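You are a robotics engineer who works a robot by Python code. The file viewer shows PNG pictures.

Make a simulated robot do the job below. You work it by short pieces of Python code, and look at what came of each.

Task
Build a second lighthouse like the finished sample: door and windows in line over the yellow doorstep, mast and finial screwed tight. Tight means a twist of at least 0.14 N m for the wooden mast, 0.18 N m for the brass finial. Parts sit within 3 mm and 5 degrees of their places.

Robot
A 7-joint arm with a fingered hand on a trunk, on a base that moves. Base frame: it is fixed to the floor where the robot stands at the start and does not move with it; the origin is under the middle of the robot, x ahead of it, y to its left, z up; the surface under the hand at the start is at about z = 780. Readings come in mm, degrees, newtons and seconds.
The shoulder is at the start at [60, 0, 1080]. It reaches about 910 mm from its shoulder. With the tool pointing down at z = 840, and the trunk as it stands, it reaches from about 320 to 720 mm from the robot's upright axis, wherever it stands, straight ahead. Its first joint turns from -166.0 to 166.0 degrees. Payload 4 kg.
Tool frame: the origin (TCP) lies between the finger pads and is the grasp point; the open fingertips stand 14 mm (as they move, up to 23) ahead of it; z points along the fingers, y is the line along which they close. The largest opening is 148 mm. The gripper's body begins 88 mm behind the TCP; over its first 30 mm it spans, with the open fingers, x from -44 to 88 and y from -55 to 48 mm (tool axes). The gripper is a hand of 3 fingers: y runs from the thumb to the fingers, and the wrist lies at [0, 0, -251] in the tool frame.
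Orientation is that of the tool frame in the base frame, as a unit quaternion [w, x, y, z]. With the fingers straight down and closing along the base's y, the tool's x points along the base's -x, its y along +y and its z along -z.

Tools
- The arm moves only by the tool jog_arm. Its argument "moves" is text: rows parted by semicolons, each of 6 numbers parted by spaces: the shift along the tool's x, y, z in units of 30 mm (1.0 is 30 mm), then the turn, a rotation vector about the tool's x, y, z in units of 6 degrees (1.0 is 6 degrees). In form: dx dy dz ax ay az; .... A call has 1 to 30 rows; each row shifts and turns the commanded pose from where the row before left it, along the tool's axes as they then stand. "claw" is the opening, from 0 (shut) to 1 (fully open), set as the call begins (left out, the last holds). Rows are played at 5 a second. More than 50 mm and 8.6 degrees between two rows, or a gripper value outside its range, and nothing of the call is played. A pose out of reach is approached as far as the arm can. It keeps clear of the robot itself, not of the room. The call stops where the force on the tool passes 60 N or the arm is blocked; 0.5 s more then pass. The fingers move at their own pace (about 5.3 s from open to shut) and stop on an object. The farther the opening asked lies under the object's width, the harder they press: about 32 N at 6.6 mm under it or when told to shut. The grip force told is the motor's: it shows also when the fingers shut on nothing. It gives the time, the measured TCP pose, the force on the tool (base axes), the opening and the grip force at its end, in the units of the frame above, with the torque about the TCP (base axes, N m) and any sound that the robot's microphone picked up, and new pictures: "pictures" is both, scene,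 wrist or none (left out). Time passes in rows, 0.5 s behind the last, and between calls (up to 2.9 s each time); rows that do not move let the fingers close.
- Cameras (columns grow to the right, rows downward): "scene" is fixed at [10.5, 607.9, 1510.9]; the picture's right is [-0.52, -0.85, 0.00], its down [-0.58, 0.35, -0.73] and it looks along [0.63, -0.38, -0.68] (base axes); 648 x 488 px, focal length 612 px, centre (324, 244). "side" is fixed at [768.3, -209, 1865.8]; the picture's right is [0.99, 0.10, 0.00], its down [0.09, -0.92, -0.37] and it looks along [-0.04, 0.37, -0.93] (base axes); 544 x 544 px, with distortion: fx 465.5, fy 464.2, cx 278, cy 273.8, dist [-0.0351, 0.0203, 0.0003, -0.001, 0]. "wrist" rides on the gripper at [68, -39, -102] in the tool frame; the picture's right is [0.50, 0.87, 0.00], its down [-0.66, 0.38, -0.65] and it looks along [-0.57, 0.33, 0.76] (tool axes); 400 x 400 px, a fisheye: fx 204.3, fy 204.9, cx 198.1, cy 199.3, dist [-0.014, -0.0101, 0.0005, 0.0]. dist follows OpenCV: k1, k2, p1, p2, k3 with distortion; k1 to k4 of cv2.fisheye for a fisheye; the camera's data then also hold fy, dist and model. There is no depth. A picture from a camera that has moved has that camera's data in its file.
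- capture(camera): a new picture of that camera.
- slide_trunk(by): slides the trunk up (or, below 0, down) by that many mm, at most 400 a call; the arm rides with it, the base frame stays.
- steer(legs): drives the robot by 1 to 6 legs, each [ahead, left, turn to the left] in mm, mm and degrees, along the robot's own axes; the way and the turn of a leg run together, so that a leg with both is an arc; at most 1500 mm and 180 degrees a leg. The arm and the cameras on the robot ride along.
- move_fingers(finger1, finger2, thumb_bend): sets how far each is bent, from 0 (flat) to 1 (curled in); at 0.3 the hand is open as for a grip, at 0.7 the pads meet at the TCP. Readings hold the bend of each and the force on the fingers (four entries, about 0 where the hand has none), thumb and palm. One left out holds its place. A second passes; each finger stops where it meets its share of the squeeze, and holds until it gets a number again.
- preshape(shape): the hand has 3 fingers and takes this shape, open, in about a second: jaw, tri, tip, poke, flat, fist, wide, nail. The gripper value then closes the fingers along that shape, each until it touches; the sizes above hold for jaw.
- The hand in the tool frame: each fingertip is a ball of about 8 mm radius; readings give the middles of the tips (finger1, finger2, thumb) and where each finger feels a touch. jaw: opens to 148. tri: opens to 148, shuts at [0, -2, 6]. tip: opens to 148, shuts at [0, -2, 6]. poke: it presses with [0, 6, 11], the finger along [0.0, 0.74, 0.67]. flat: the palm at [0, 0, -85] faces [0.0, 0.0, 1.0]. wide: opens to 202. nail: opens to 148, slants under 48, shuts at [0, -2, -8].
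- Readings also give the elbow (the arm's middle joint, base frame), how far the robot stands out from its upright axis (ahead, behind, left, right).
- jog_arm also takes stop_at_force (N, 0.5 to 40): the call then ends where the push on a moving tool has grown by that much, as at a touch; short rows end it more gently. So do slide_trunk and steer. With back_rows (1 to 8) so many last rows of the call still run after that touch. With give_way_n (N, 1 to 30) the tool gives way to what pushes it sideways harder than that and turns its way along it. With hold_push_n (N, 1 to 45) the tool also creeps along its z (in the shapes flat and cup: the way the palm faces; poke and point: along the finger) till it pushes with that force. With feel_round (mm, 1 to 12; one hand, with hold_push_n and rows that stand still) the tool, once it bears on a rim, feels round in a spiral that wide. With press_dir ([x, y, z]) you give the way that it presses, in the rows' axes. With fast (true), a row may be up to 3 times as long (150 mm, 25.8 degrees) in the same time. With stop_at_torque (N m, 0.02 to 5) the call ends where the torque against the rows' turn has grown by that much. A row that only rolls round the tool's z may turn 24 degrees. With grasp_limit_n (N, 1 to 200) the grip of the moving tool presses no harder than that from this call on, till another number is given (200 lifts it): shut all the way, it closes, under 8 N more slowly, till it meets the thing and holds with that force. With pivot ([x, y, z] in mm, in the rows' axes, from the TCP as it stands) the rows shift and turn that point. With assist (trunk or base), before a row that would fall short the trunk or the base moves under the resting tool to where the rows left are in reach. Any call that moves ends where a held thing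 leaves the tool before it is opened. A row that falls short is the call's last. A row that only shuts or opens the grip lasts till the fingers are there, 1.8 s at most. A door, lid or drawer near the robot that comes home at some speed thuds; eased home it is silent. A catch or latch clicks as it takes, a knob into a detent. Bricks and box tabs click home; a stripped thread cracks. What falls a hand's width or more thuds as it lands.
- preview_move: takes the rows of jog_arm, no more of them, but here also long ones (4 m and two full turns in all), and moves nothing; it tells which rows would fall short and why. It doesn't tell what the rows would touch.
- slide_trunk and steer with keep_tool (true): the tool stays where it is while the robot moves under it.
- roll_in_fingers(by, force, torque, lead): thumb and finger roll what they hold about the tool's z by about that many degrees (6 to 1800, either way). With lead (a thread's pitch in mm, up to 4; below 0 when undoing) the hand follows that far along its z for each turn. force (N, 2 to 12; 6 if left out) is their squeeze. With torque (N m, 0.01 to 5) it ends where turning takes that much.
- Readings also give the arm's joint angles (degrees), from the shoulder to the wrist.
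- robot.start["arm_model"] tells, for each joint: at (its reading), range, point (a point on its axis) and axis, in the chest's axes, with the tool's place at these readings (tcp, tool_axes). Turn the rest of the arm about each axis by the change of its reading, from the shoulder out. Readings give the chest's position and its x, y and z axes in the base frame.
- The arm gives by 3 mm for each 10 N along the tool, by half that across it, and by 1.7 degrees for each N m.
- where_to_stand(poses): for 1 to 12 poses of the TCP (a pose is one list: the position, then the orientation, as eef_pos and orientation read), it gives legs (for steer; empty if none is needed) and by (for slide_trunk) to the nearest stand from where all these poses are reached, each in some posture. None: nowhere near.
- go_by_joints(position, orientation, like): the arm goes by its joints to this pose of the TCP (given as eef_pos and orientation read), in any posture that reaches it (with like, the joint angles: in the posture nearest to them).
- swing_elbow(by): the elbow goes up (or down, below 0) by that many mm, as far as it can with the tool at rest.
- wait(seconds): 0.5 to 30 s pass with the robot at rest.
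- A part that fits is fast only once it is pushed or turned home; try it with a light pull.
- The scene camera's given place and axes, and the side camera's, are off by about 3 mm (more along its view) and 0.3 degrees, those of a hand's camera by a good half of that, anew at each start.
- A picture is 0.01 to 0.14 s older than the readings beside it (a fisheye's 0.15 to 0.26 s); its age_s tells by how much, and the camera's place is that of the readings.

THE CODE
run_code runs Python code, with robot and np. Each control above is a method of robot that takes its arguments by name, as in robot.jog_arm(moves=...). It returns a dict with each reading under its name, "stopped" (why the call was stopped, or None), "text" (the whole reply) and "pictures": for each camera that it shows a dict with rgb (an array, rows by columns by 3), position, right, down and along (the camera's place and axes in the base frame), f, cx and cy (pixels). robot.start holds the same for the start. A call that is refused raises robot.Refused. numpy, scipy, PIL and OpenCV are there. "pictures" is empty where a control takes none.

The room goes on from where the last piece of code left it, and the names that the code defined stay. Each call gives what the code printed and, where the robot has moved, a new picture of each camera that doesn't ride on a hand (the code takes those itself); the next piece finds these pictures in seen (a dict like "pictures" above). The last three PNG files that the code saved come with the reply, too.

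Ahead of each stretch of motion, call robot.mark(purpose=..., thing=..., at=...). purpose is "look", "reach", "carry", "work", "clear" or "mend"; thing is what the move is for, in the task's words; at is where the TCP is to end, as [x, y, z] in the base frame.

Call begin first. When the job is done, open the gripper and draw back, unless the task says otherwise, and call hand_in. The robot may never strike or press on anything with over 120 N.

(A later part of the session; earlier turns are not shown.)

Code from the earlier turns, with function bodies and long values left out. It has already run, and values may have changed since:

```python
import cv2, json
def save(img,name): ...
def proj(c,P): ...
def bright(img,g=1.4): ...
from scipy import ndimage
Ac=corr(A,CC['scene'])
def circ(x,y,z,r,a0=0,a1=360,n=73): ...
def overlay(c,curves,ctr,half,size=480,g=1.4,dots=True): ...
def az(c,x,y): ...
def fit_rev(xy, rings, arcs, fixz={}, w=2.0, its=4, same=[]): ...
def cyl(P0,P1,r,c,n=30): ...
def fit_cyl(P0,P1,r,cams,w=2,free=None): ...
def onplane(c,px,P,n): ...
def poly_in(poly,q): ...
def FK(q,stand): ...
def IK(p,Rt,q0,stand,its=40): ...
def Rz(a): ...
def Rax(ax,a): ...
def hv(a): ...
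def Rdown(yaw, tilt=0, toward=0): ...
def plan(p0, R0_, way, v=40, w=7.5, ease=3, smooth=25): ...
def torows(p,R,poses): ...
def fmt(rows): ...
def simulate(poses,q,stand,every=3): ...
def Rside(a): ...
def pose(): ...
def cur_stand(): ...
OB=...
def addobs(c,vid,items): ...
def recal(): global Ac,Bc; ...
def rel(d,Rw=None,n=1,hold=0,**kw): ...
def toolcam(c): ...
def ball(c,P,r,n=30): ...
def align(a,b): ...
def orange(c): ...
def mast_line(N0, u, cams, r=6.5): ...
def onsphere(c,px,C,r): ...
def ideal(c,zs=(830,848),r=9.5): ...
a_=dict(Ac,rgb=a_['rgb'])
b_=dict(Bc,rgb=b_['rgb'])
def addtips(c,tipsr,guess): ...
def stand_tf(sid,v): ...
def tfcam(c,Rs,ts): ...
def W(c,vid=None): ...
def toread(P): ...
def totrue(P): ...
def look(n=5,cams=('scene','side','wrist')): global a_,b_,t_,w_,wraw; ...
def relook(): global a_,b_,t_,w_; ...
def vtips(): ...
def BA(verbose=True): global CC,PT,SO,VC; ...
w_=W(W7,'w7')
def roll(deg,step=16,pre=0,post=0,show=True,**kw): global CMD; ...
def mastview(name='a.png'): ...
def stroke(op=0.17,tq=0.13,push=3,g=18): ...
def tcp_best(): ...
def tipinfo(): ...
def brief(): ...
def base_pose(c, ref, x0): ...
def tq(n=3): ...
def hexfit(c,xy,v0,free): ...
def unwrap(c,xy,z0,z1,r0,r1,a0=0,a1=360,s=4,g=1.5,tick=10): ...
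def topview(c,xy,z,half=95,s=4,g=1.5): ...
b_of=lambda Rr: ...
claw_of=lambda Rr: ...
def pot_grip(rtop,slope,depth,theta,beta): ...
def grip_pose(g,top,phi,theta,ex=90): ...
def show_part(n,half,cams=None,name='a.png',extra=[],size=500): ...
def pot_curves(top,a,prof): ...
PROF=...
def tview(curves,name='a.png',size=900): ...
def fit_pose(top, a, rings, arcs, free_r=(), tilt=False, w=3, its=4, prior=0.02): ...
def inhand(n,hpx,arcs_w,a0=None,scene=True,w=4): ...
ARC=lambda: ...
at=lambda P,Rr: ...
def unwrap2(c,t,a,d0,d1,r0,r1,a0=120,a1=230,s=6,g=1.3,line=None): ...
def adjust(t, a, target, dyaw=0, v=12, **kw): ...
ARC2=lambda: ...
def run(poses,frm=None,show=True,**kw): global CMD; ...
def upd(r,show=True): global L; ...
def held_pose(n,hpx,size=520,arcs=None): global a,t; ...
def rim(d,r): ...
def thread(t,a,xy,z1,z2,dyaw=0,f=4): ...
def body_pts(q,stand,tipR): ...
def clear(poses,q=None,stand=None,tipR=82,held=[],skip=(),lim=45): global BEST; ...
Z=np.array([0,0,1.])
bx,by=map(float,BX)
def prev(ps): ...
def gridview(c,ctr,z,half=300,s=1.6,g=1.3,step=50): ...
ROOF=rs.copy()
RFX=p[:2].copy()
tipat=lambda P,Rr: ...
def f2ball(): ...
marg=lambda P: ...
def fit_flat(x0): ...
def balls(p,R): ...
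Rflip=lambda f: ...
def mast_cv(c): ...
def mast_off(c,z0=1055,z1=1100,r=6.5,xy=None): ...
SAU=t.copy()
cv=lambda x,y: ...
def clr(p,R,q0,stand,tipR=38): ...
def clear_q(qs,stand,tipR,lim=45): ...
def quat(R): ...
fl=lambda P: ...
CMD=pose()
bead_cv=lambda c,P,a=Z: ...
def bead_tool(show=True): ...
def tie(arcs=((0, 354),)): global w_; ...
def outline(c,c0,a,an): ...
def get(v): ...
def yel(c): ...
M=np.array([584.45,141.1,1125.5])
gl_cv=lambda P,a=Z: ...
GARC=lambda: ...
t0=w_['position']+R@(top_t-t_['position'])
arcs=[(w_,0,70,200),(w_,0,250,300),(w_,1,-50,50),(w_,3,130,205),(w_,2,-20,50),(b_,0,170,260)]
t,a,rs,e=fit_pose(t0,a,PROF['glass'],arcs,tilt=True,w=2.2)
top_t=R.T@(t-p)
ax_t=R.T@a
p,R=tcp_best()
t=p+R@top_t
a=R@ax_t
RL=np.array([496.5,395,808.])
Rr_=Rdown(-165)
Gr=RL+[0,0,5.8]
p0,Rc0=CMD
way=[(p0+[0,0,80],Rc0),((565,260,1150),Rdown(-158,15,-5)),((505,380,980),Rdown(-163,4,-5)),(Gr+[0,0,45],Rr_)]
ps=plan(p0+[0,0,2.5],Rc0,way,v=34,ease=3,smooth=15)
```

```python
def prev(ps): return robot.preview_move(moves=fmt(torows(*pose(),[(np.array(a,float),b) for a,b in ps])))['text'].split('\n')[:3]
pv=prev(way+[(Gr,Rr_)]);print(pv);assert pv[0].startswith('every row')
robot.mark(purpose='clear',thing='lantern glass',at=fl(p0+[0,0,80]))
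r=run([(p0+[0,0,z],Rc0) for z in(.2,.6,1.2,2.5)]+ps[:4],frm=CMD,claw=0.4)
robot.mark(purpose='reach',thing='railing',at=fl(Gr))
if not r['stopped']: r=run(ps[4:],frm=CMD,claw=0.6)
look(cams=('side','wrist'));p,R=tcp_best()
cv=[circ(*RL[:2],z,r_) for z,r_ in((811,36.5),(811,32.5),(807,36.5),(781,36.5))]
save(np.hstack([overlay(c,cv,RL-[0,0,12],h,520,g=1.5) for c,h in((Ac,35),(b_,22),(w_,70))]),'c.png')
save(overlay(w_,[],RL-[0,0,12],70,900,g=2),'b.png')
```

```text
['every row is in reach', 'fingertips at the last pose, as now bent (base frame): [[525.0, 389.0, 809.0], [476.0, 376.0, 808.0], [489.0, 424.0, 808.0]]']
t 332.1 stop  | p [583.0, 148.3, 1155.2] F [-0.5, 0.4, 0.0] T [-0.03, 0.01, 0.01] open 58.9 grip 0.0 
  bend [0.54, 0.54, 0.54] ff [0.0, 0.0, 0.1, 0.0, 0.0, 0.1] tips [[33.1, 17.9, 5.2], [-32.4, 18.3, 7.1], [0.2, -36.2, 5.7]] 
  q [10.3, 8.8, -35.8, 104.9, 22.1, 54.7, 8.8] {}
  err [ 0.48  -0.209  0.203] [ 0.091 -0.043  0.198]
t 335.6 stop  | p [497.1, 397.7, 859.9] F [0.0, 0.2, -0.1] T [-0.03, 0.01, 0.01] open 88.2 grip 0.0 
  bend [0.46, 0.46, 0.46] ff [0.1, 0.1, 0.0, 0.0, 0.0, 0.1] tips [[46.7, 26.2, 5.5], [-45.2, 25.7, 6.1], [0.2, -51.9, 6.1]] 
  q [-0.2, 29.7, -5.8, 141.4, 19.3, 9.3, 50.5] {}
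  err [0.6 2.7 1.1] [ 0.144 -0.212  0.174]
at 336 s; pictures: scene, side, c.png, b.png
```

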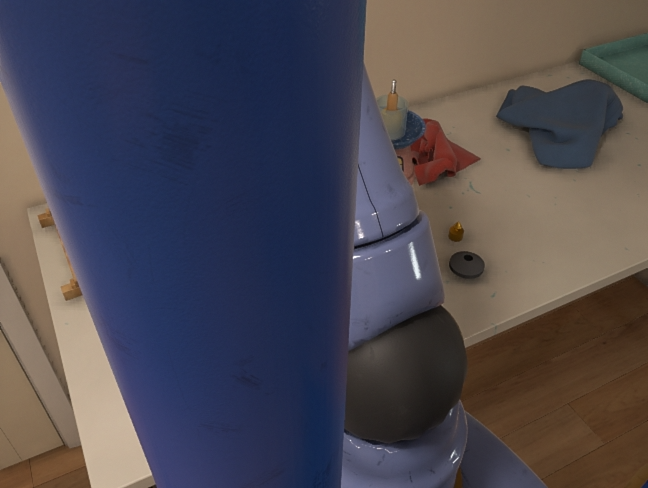

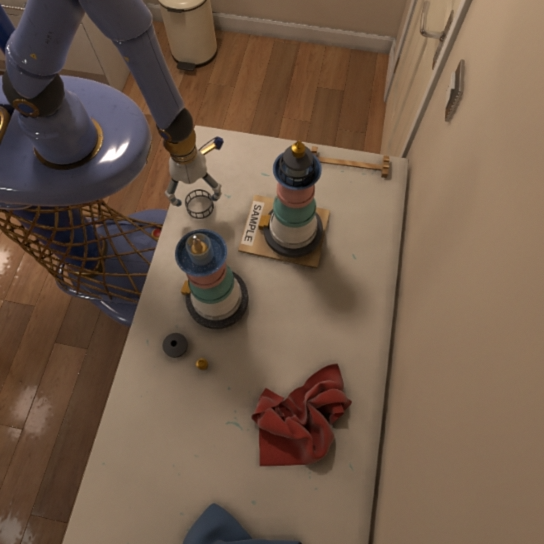

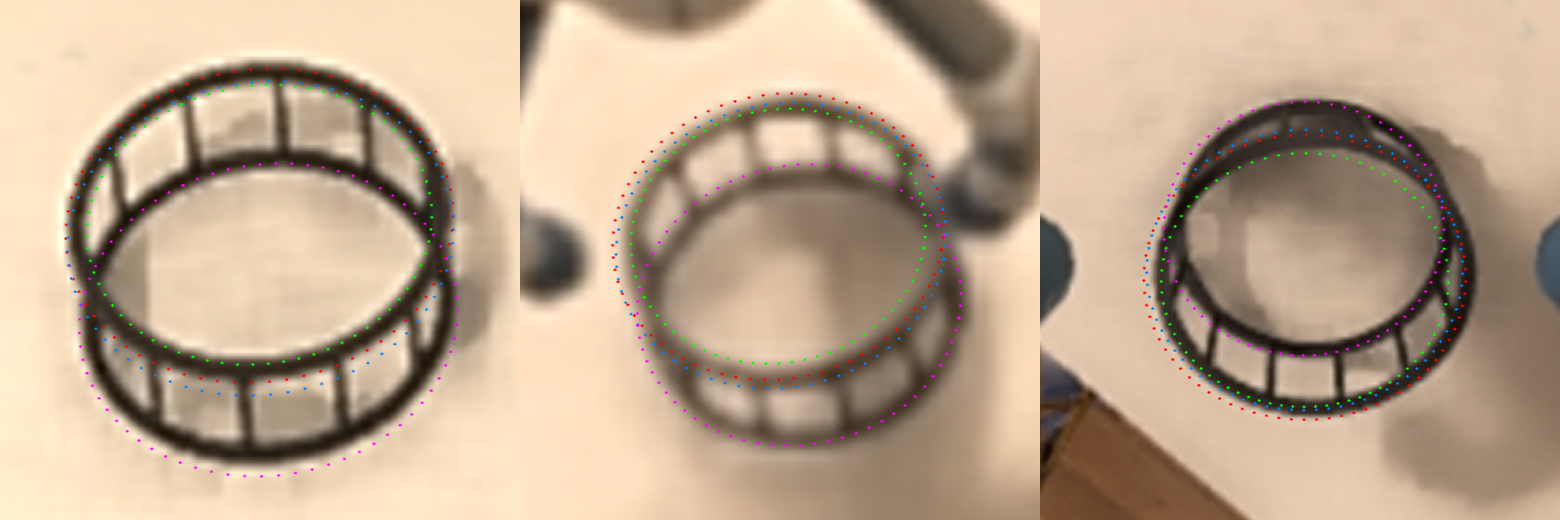

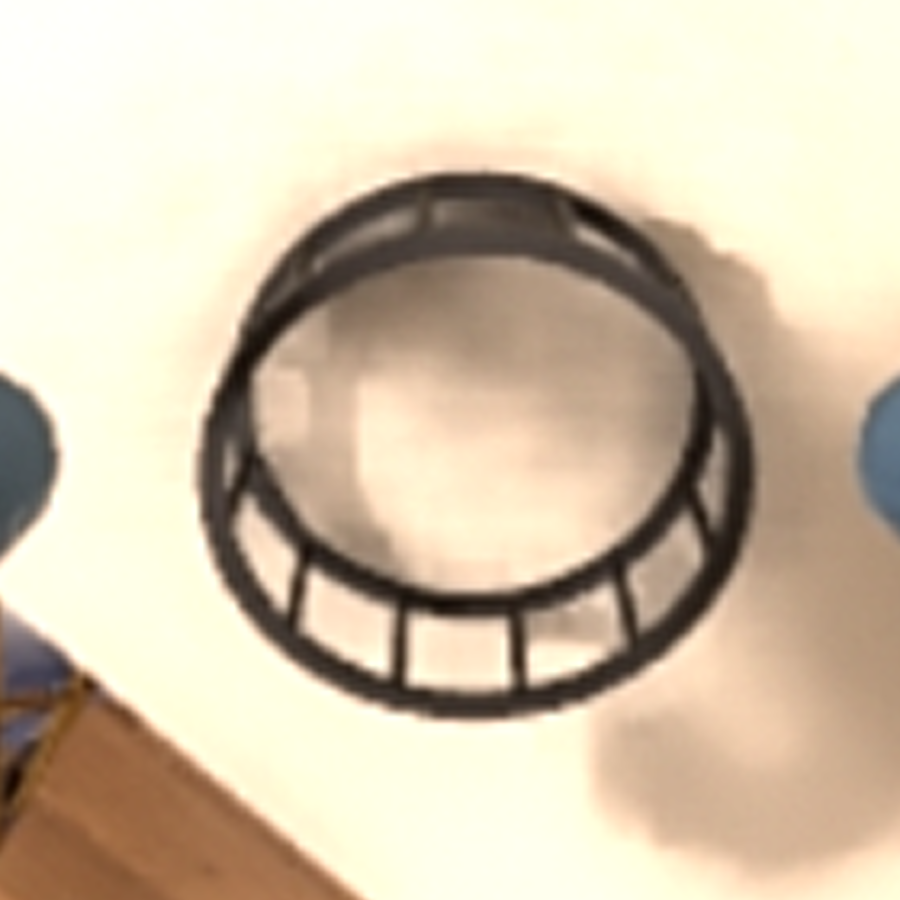

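```python
from scipy.optimize import minimize
def ridge_img(c,s1=.7,s2=2.5):
    g=np.log(c['rgb'].astype(float).mean(2)+10);return ndimage.spline_filter(ndimage.gaussian_filter(g,s1)-ndimage.gaussian_filter(g,s2))
def ring_cost(cams,curves): return sum(ndimage.map_coordinates(I,proj(c,C).T[::-1],order=3,prefilter=False,mode='nearest').mean() for c,I in cams for C in curves)
cams=[(c,ridge_img(c)) for c in(Ac,b_)]
s=minimize(lambda v:ring_cost(cams,[circ(v[0],v[1],v[2],v[4],n=121),circ(v[0],v[1],v[3],v[5],n=121)]),[496.8,394.5,810,783,34.3,34.3],method='Powell');v=s.x;print(v)
cw=[(w_,ridge_img(w_,1,3.5))]
s=minimize(lambda u:ring_cost(cw,[circ(v[0],v[1],v[2],v[4],n=121)+u,circ(v[0],v[1],v[3],v[5],n=121)+u]),[1.5,0,0],method='Nelder-Mead',options=dict(initial_simplex=[[1.5,0,0],[2.5,0,0],[1.5,1,0],[1.5,0,1]]));print(s.x,'wrist tcp',w_['position']-R@t_['position']-s.x,'best',p,pose()[0])
RAIL=v.copy()
```

```text
[498.598 393.973 808.969 782.15   34.621  34.565]
[0.425 0.03  0.859] wrist tcp [497.09  396.852 857.961] best [497.316 397.333 859.333] [497.1 397.7 859.9]
at 336 s; pictures: none, as the robot has not moved
```

```python
def rail_tcp():
    v=RAIL;cw=[(w_,ridge_img(w_,1.3,4.5))]
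    s=minimize(lambda u:ring_cost(cw,[circ(v[0],v[1],v[2],v[4],n=121)+u,circ(v[0],v[1],v[3],v[5],n=121)+u]),[0,0,0],method='Nelder-Mead',options=dict(initial_simplex=[[0,0,0],[1,0,0],[0,1,0],[0,0,1]]))
    return w_['position']-R@t_['position']-s.x
Gr=np.r_[RAIL[:2],814.3];d=Gr-[497.2,397.0,858.6]
r=run(plan(*CMD,[(CMD[0]+d,None)],v=10,ease=2),frm=CMD,claw=0.54)
look(cams=('side','wrist'));p,R=tcp_best();pr=rail_tcp();print(p-Gr,pr-Gr);er=(p+pr)/2-Gr
assert np.abs(er).max()<2.5
r=run([(CMD[0]-er*(np.abs(er)>.7),CMD[1])]*5,frm=CMD,claw=0.35,grasp_limit_n=6)
look(cams=('side','wrist'));p,R=tcp_best();WG0=w_['rgb'].copy()
cv=[circ(*RAIL[:2],RAIL[2],34.6),circ(*RAIL[:2],RAIL[3],34.6)]
save(np.hstack([overlay(c,cv,RL-[0,0,12],h,650,g=1.5) for c,h in((b_,28),(w_,100))]),'c.png')
```

```text
t 337.5 stop  | p [497.9, 393.4, 814.2] F [-0.1, 0.3, 0.4] T [-0.01, 0.02, -0.01] open 79.2 grip 0.2 
  bend [0.49, 0.49, 0.48] ff [0.1, 0.0, 0.0, 0.0, 0.0, 0.1] tips [[41.1, 24.7, 6.2], [-41.3, 24.3, 5.6], [0.0, -47.8, 6.2]] 
  q [5.3, 39.0, -0.6, 139.3, 20.2, 1.7, 48.5] {}
  err [ 0.002  1.427 -0.3  ] [ 0.129 -0.099  0.174]
[-0.388 -0.851  0.341] [-1.027 -1.381 -1.128]
t 338.6 stop  | p [498.8, 394.1, 814.9] F [0.5, 0.5, 0.8] T [-0.02, 0.01, -0.01] open 68.5 grip 6.1 
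  bend [0.52, 0.52, 0.51] ff [4.7, 4.8, 0.0, 0.0, 4.5, 0.0] tips [[36.2, 20.9, 5.8], [-36.2, 21.6, 6.1], [0.6, -42.5, 5.0]] 
  q [5.1, 39.1, -0.6, 139.1, 20.3, 1.7, 48.6] {'mean force': [-0.17, 0.36, 0.32], 'touch': [[32.2, 17.1, 6.5], [-31.4, 18.1, 5.7], [1.2, -36.1, 5.1]]}
  err [0.195 1.01  0.4  ] [ 0.129 -0.099  0.174]
at 339 s; pictures: scene, side, c.png
```

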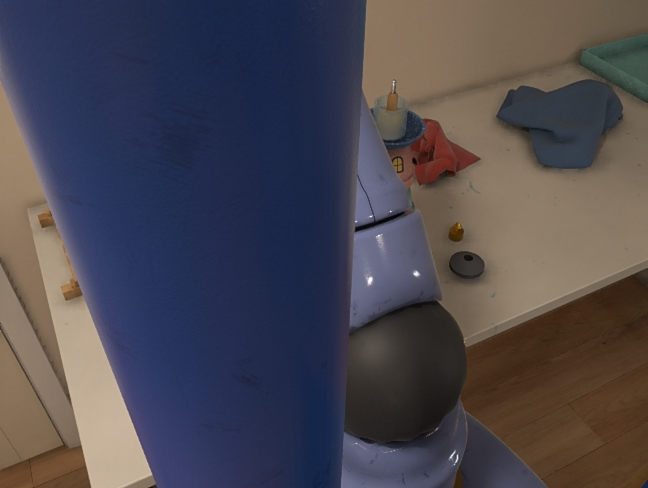

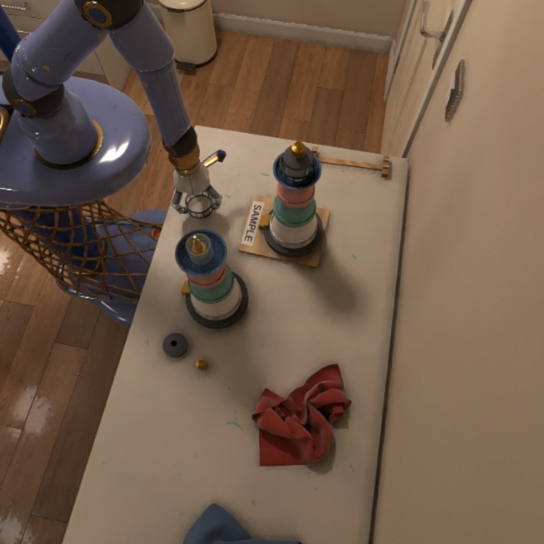

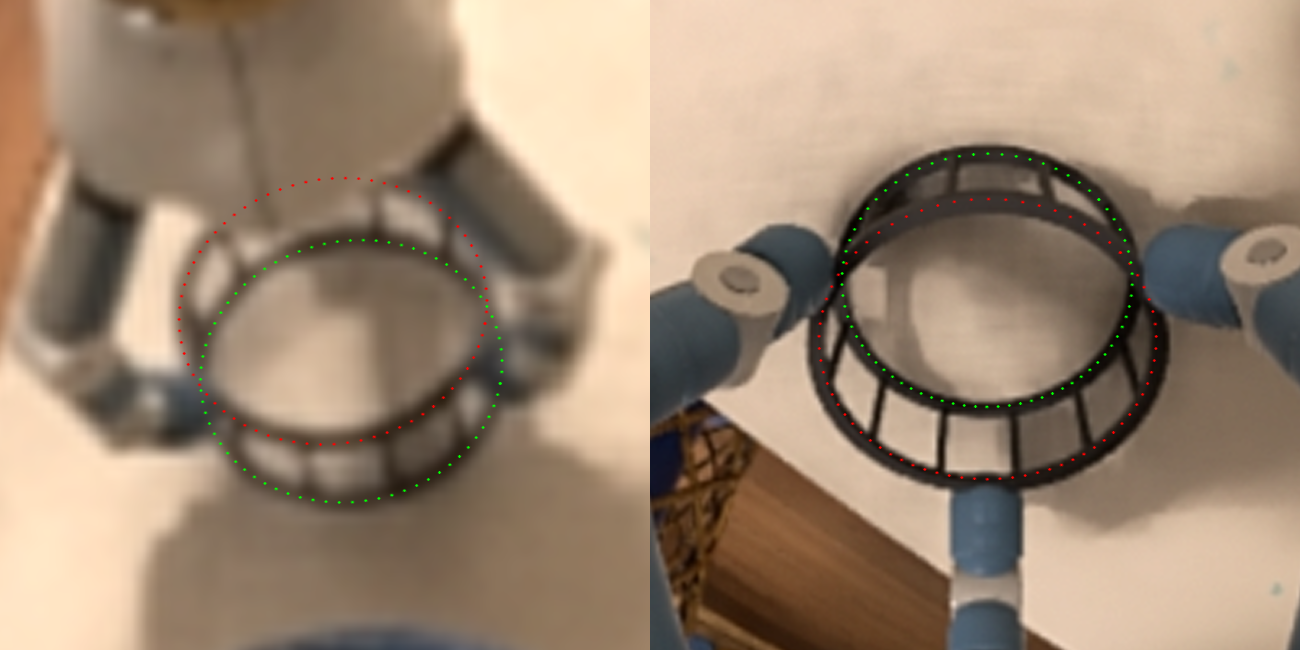

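```python
OB.pop('rail',None);top_t=np.array([0,0,5.8]);ax_t=np.array([0,0,-1.]);p0=CMD[0].copy()
robot.mark(purpose='carry',thing='railing',at=fl([*M[:2],1083]))
ps=plan(*CMD,[(p0+[8,2,60],None),((603,459,1192),Rdown(-175))],v=30,ease=4,smooth=25);q=clear(ps,tipR=42,held=rim(28.5,37))
for f in(0,.3,.45,.6,1): clear_q([q],(152-20*f,425-318*f,0,1149),42,70)
r=run(ps,frm=CMD)
look(3,cams=('wrist',));g0=WG0.mean(2);g1=w_['rgb'].mean(2);save(cv2.resize(bright(np.dstack([g0,g1,g1]),1.3)[100:300,100:300],None,fx=3.5,fy=3.5,interpolation=cv2.INTER_CUBIC),'b.png')
assert not r['stopped'] and min(r['finger forces'][i] for i in(0,1,4))>3 and r['opening']>67.5
r=upd(robot.steer(legs=[[-18,-320,0]]));CMD=pose();print(cur_stand())
look();p,R=tcp_best();t=p+R@top_t
PROF['rail']=[(0,34.6),(26.9,34.6)]
save(np.hstack([overlay(c,pot_curves(t,Z,PROF['rail'])+gl_cv(np.r_[M[:2],1093.5])[::2]+pot_curves(SAU,Z,PROF['saucer'][1:2])+[circ(*M,2.5)],M,h,520,g=1.4) for c,h in((a_,70),(b_,50),(w_,100))]),'c.png')
```

```text
rows 18 ikerr 0.0 qend [-26.   6. -23.  98.   2.  77.  88.] qmin [-26.   5. -24.  98.   2.   3.  49.] qmax [  4.  38.  -2. 140.  20.  77.  88.] {'table/fing': (25, 0), 'table/held': (3, 0)}
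{} [array([ 602.,  462., 1192.])]
{} [array([ 596.,  367., 1192.])]
{} [array([ 593.,  319., 1192.])]
{} [array([ 590.,  272., 1192.])]
{'mast': (60, 0)} [array([ 582.,  144., 1192.])]
t 342.7 stop  | p [603.1, 458.6, 1191.7] F [0.2, -0.1, -0.3] T [0.02, -0.01, -0.01] open 69.1 grip 5.9 
  bend [0.52, 0.52, 0.51] ff [4.8, 4.3, 0.0, 0.0, 4.7, 0.0] tips [[37.6, 20.5, 4.4], [-35.5, 21.6, 4.9], [0.6, -42.5, 5.0]] 
  q [-24.1, 5.6, -20.0, 97.9, 2.1, 76.6, 87.9] {'touch': [[32.3, 17.1, 4.6], [-31.3, 17.6, 6.7], [1.4, -35.7, 5.1]]}
  err [ 0.1 -0.4 -0.3] [ 0.129 -0.338  0.502]
t 345.2 stop  | p [583.1, 140.1, 1191.7] F [0.1, 0.4, -0.5] T [-0.01, 0.0, 0.02] open 69.1 grip 5.7 
  bend [0.52, 0.52, 0.51] ff [4.8, 4.4, 0.0, 0.0, 4.7, 0.0] tips [[37.6, 20.5, 4.4], [-35.5, 21.6, 4.9], [0.6, -42.5, 5.0]] 
  q [-24.1, 5.7, -20.0, 97.9, 2.1, 76.6, 87.9] {'touch': [[32.0, 17.5, 4.7], [-30.2, 17.9, 5.2], [1.3, -36.9, 5.4]]}
(131.3, 103.5, np.float64(-0.3609586355002137), 1150.2)
at 345 s; pictures: scene, side, b.png, c.png
```

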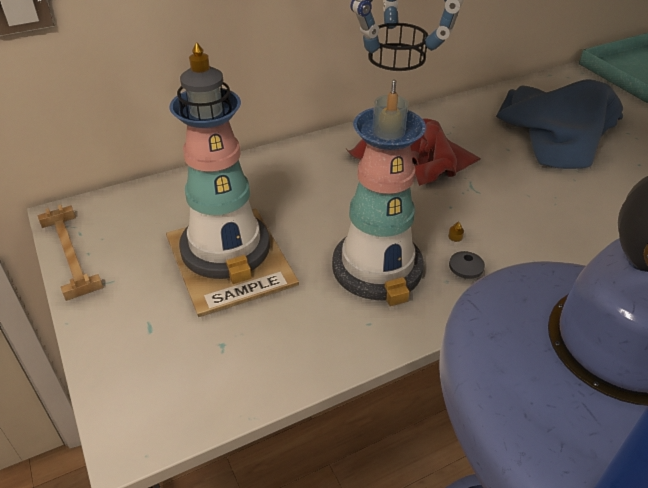

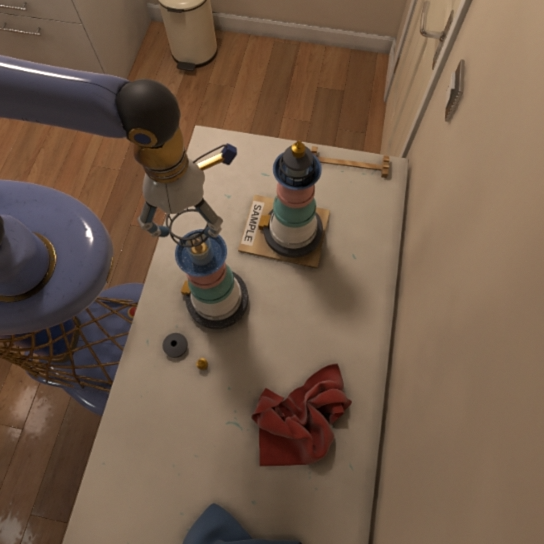

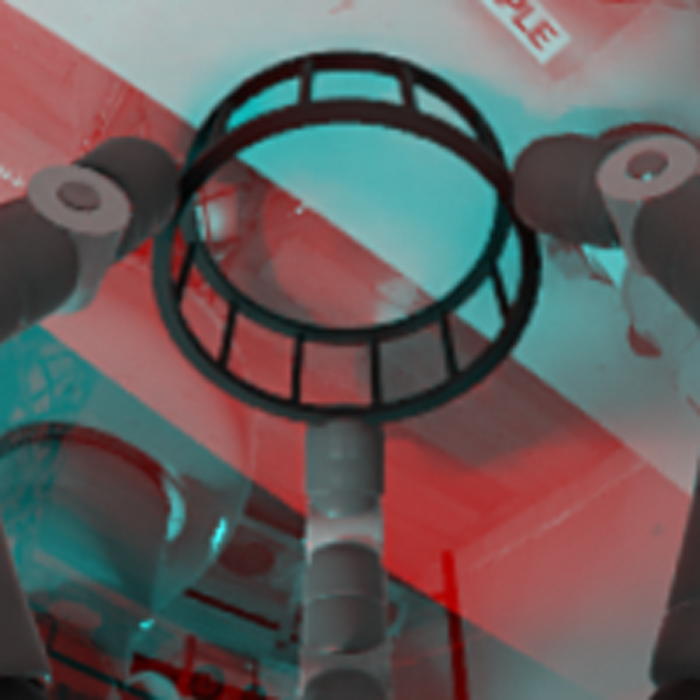

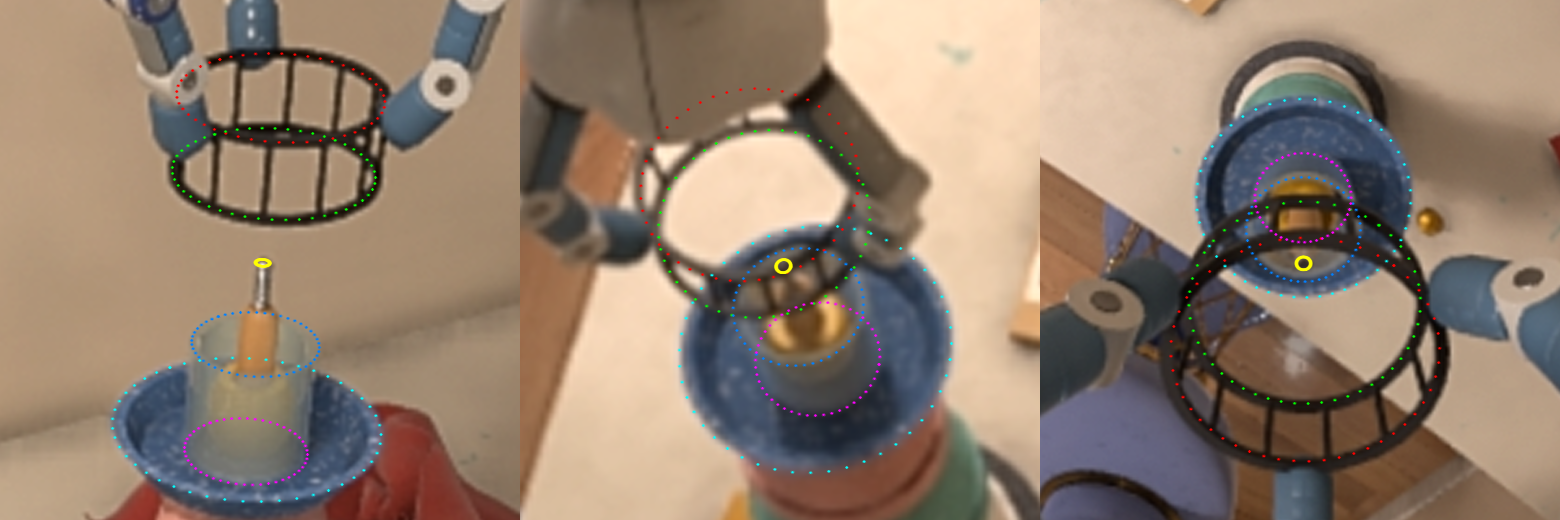

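```python
def rail_fit(t0):
    cams=[(a_,ridge_img(a_,.9,3)),(b_,ridge_img(b_)),(w_,ridge_img(w_,1.5,5))]
    s=minimize(lambda u:ring_cost(cams,[circ(0,0,-d,34.6,n=121)+u for d in(0,26.9)]),t0,method='Nelder-Mead',options=dict(initial_simplex=t0+np.r_[[[0,0,0]],np.eye(3)]));return s.x
tie(((70,290),));t=rail_fit(t);top_t=R.T@(t-p);print(t,top_t)
CT=np.array([584.9,141.2])
r=run(plan(*CMD,[(CMD[0]+np.r_[CT,1089]-t,None)],v=20,ease=2),frm=CMD)
look();p,R=tcp_best();t=rail_fit(p+R@top_t);print(p+R@top_t,t);assert np.linalg.norm(t[:2]-CT)<3
r=thread(t,Z,CT,1084,1076,f=2)
look();p,R=tcp_best();t=rail_fit(p+R@top_t);print(p+R@top_t,t)
save(np.hstack([overlay(c,pot_curves(t,Z,PROF['rail'])+pot_curves(SAU,Z,PROF['saucer'][1:2]),t,h,520,g=1.4) for c,h in((a_,55),(b_,45),(w_,100))]),'c.png')
```

```text
tie [-1.399 -0.765 -1.567] [-1.079 -0.531 -0.255] 0.30249315319681525
[ 582.765  140.077 1186.679] [-1.093  0.153  5.274]
t 347.0 stop  | p [585.1, 142.3, 1094.3] F [0.1, -0.4, -0.7] T [-0.04, 0.01, -0.01] open 69.2 grip 5.4 
  bend [0.52, 0.52, 0.51] ff [4.5, 4.1, 0.1, 0.1, 4.9, 0.0] tips [[35.6, 21.0, 5.4], [-36.9, 20.5, 6.0], [0.6, -42.5, 5.0]] 
  q [-23.0, 10.5, -19.4, 109.9, 4.1, 60.1, 86.1] {'touch': [[31.9, 16.6, 4.3], [-31.8, 17.5, 6.1], [1.1, -35.8, 5.1]]}
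  err [-0.135  1.077  0.279] [ 0.     0.    -0.114]
[ 584.707  141.696 1089.13 ] [ 584.899  140.592 1088.562]
t 347.9 stop  | p [584.0, 142.7, 1082.0] F [0.5, -0.7, 0.2] T [-0.02, 0.0, 0.03] open 69.1 grip 5.8 
  bend [0.52, 0.52, 0.51] ff [4.6, 4.0, 0.0, 0.0, 4.3, 0.1] tips [[36.9, 20.9, 4.3], [-35.9, 21.1, 5.7], [0.6, -42.5, 5.0]] 
  q [-23.0, 11.4, -19.2, 111.1, 4.5, 58.0, 85.9] {'touch': [[31.7, 16.4, 5.3], [-31.3, 17.8, 6.1], [0.7, -35.9, 4.9]]}
  err [-1.236  0.869  0.541] [ 0.     0.    -0.114]
[ 583.553  142.492 1076.779] [ 586.752  140.639 1075.922]
at 348 s; pictures: scene, side, c.png
```

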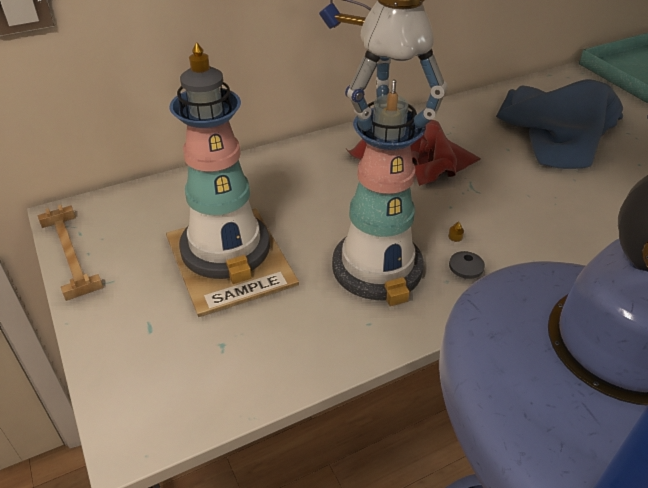

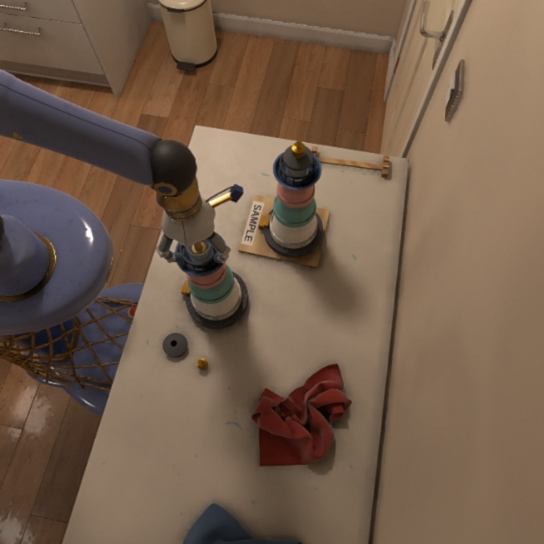

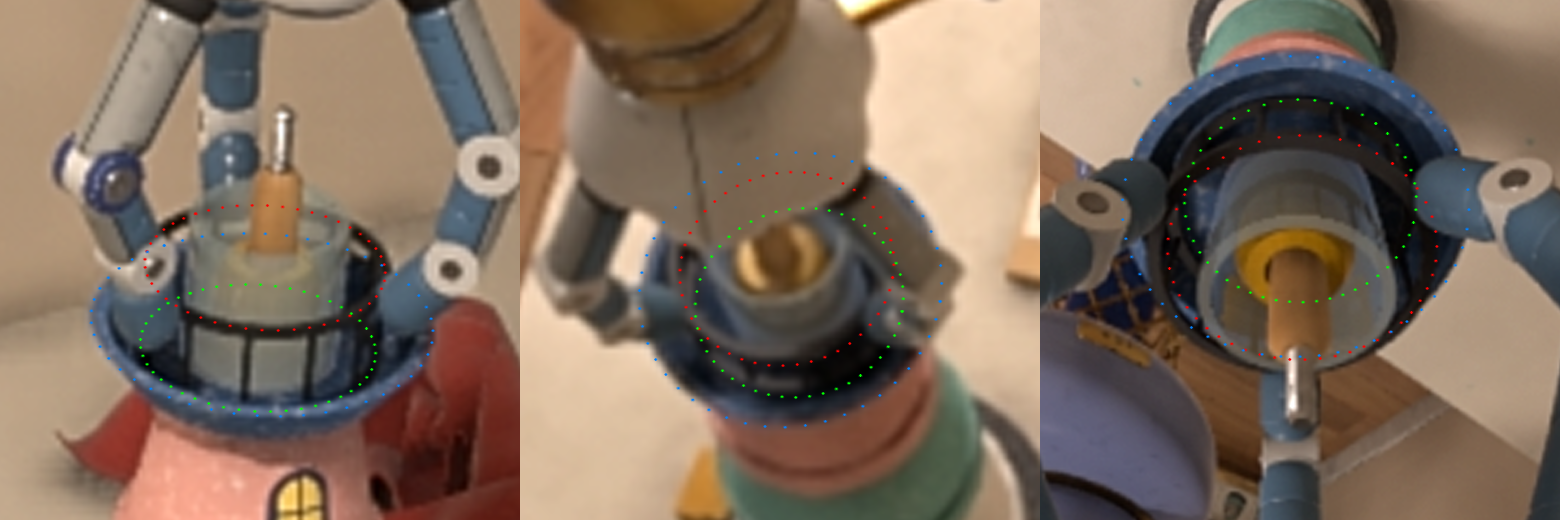

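```python
tg=dict(t_);tg['rgb']=WG0;cw=[(tg,ridge_img(tg,1.5,5))]
s=minimize(lambda u:ring_cost(cw,[circ(0,0,d,34.6,n=121)+u for d in(0,26.9)]),[0,0,5.5],method='Nelder-Mead',options=dict(initial_simplex=np.array([0,0,5.5])+np.r_[[[0,0,0]],np.eye(3)]));rt=s.x;print(rt)
tie(((-70,70),(115,135),(225,245)));t=w_['position']+R@(rt-t_['position']);print(t,SAU)
ca=[(a_,ridge_img(a_,.9,3))]
s=minimize(lambda u:ring_cost(ca,[circ(*u,1077,34.6,141-40,141+40),circ(*u,1077,34.6,141+100,141+130),circ(*u,1077,34.6,141-135,141-110)]),CT,method='Nelder-Mead',options=dict(initial_simplex=CT+np.r_[[[0,0]],np.eye(2)]));print(s.x)
save(np.hstack([overlay(c,pot_curves(t,Z,PROF['rail'])+pot_curves(SAU,Z,PROF['saucer'][1:2])+mast_cv(c),t,h,750,g=2) for c,h in((a_,45),(w_,85))]),'c.png')
```

```text
[ 0.29  -0.097  3.945]
tie [-1.337 -0.343  1.031] [-1.415 -0.402  0.852] 0.3627997893743068
[ 583.903  142.424 1079.175] [ 585.185  141.349 1043.693]
[584.808 142.443]
at 348 s; pictures: c.png
```

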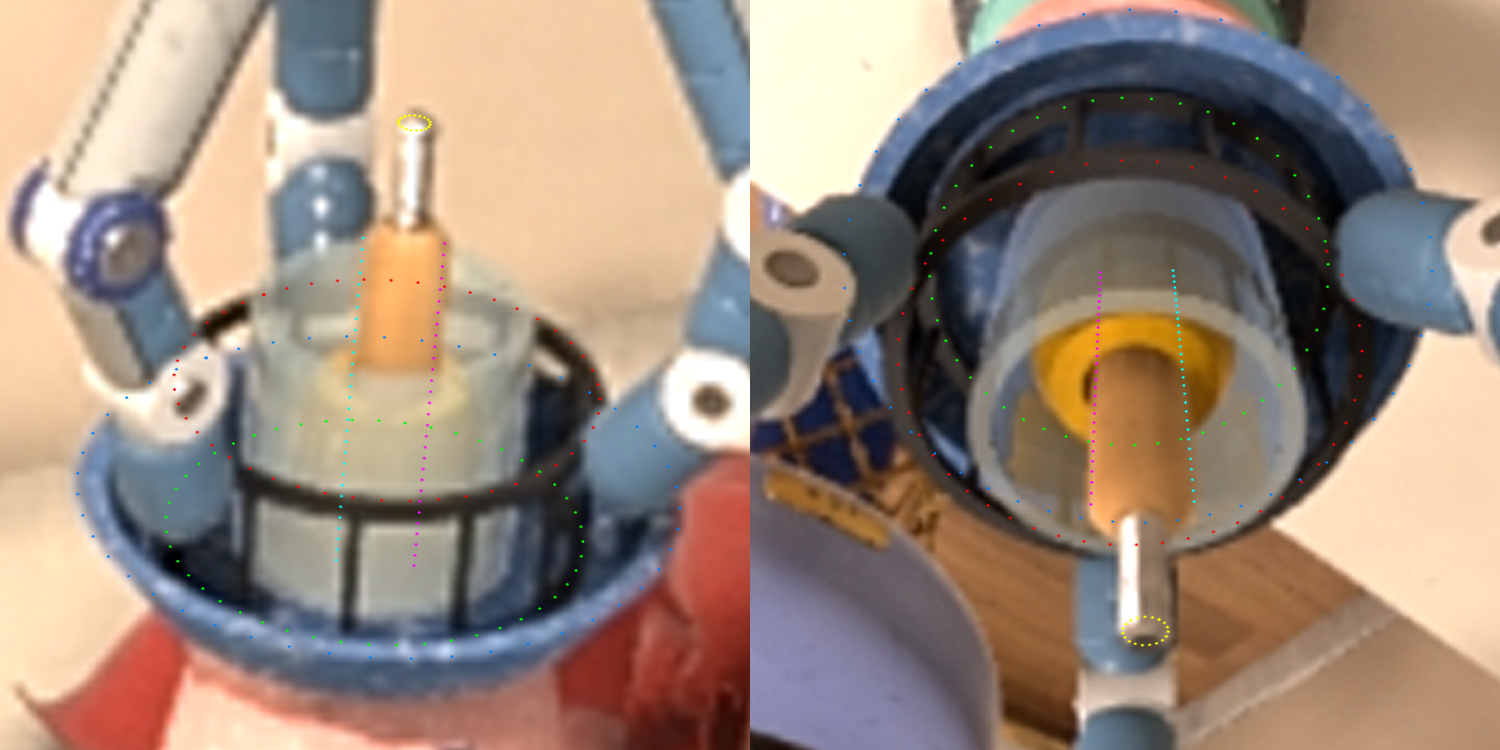

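```python
p0=CMD[0].copy()
r=run([(p0+[1.1,-1.4,0],CMD[1]),(p0+[1.1,-1.4,-.4],CMD[1]),(p0+[1.1,-1.4,-.8],CMD[1])],frm=CMD,stop_at_force=2)
look();p,R=tcp_best()
tie(((-70,70),(115,135),(225,245)));t=w_['position']+R@(rt-t_['position']);print(t,SAU)
save(np.hstack([overlay(c,pot_curves(np.r_[CT,1077.2],Z,PROF['rail'])+pot_curves(SAU,Z,PROF['saucer'][1:2])+mast_cv(c),t,h,750,g=2) for c,h in((a_,45),(w_,85))]),'c.png')
```

```text
t 348.7 stop  | p [586.7, 140.3, 1082.0] F [-0.6, 1.5, -0.4] T [0.02, 0.01, -0.01] open 69.1 grip 5.4 
  bend [0.52, 0.52, 0.51] ff [4.6, 4.0, 0.0, 0.0, 4.7, 0.1] tips [[36.9, 20.9, 4.3], [-35.9, 21.1, 5.7], [0.6, -42.5, 5.0]] 
  q [-22.7, 11.6, -19.3, 111.0, 4.6, 58.0, 85.5] {'touch': [[31.5, 17.2, 5.3], [-30.7, 18.0, 6.6], [1.5, -36.0, 5.6]]}
  err [ 0.364 -0.131  1.341] [0. 0. 0.]
tie [-1.663  0.73  -1.978] [-1.058  1.15  -0.633] 0.3442841954339438
[ 585.961  141.35  1077.499] [ 585.185  141.349 1043.693]
at 349 s; pictures: scene, side, c.png
```

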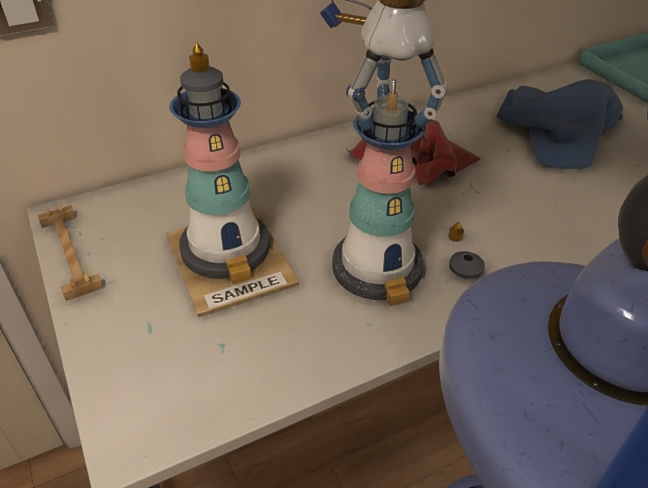

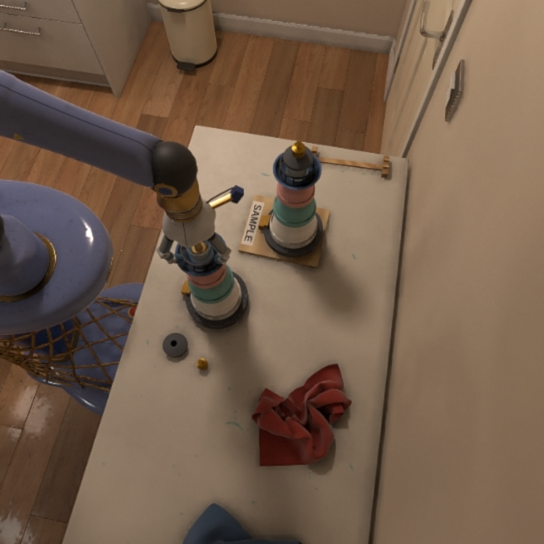

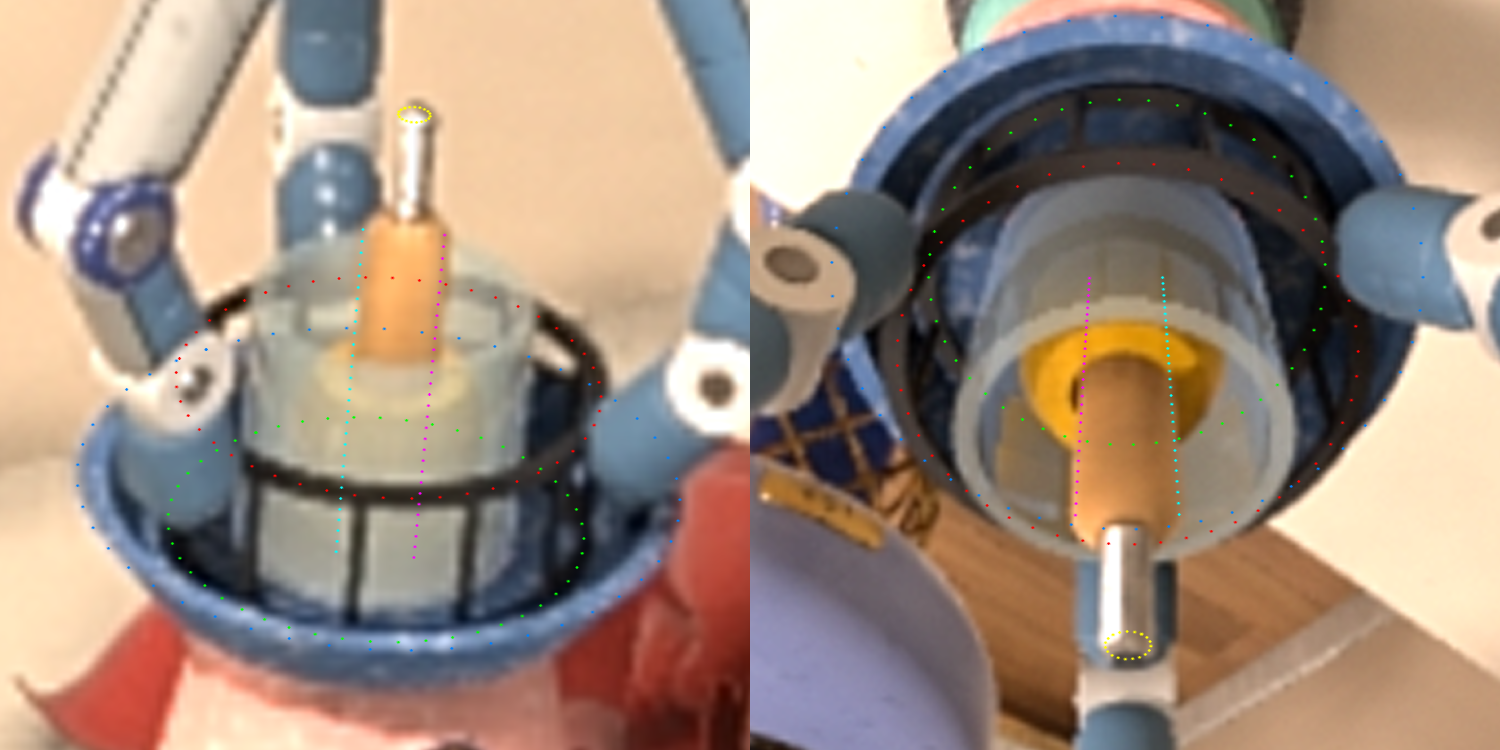

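```python
OB['tower'].append((bx,by,37,1079));p0,Rc0=CMD
Rg=Rdown(-80);G=np.r_[RFX,796.0]
way=[(p0+[0,0,75],Rc0),((520,30,1150),Rdown(-150)),((500,10,1000),Rdown(-105)),(G+[0,0,45],Rg)]
ps=plan(p0,Rc0,way,v=34,ease=3,smooth=15);q=clear(ps[2:]+[(G+[0,0,z],Rg) for z in(30,15,0)],tipR=48)
assert min(v[0] for k,v in BEST.items() if k.split('/')[1] in('cam','hand','fore'))>15
robot.mark(purpose='clear',thing='railing',at=fl(p0+[0,0,75]))
r=run([(p0,Rc0)]+ps[:4],frm=CMD,claw=0.55)
robot.mark(purpose='reach',thing='roof',at=fl(G))
if not r['stopped']: r=run(ps[4:],frm=CMD,claw=0.46)
look();p,R=tcp_best()
xy,rs,e=fit_rev(RFX,ROOF,[(w_,0,0,354),(a_,0,0,354),(w_,1,100,260),(a_,1,100,260),(a_,1,-60,60),(w_,2,-70,70),(a_,2,-70,70)],same=[(1,2)]);print(xy,rs,e)
save(np.hstack([overlay(c,[circ(*xy,*k) for k in rs],G,h,520,g=1.6) for c,h in((a_,35),(b_,30),(w_,70))]),'b.png')
save(np.hstack([overlay(c,pot_curves(np.r_[CT,1077.2],Z,PROF['rail'])+pot_curves(SAU,Z,PROF['saucer'][1:2])+mast_cv(c)+gl_cv(np.r_[CT,1093.5])[:2],np.r_[CT,1080],h,750,g=1.8) for c,h in((a_,45),(b_,35))]),'c.png')
```

```text
rows 21 ikerr 0.0 qend [ 13.  44.  -3. 131.  23.   5. -48.] qmin [-23.  -2. -28. 104.  -1.   5. -48.] qmax [ 13.  44.  -3. 134.  23.  70.  87.] {'table/fing': (1, 20), 'finial/fing': (12, 20), 'base/fing': (15, 20), 'mast/fing': (26, 2), 'tower/fing': (26, 20), 'roof/fing': (12, 20)}
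t 351.0 stop  | p [580.8, 133.6, 1155.0] F [-0.1, 0.6, -0.7] T [0.02, -0.01, 0.01] open 80.2 grip 0.0 
  bend [0.48, 0.48, 0.48] ff [0.1, 0.0, 0.0, 0.0, 0.1, 0.0] tips [[43.0, 23.8, 5.9], [-41.5, 24.5, 6.2], [0.4, -48.2, 5.9]] 
  q [-22.5, 6.0, -19.5, 103.9, 2.3, 69.8, 84.7] {}
  err [-0.873  0.931  0.412] [ 0.024 -0.252 -0.106]
t 355.3 stop  | p [502.3, 15.8, 840.9] F [0.6, -0.6, -0.2] T [0.01, 0.0, -0.01] open 68.3 grip 0.0 
  bend [0.52, 0.52, 0.51] ff [0.0, 0.0, 0.1, 0.0, 0.1, 0.0] tips [[36.4, 21.5, 5.6], [-36.4, 21.1, 6.2], [-0.8, -41.9, 6.1]] 
  q [10.3, 35.6, -6.0, 133.6, 17.5, 11.5, -42.5] {}
  err [-1.77   1.482 -0.1  ] [-0.102  0.235 -0.183]
[502.581  15.322] [[807.711   7.749]
 [795.36   29.093]
 [787.838  29.094]] 0.24038019832113497
at 355 s; pictures: scene, side, b.png, c.png
```

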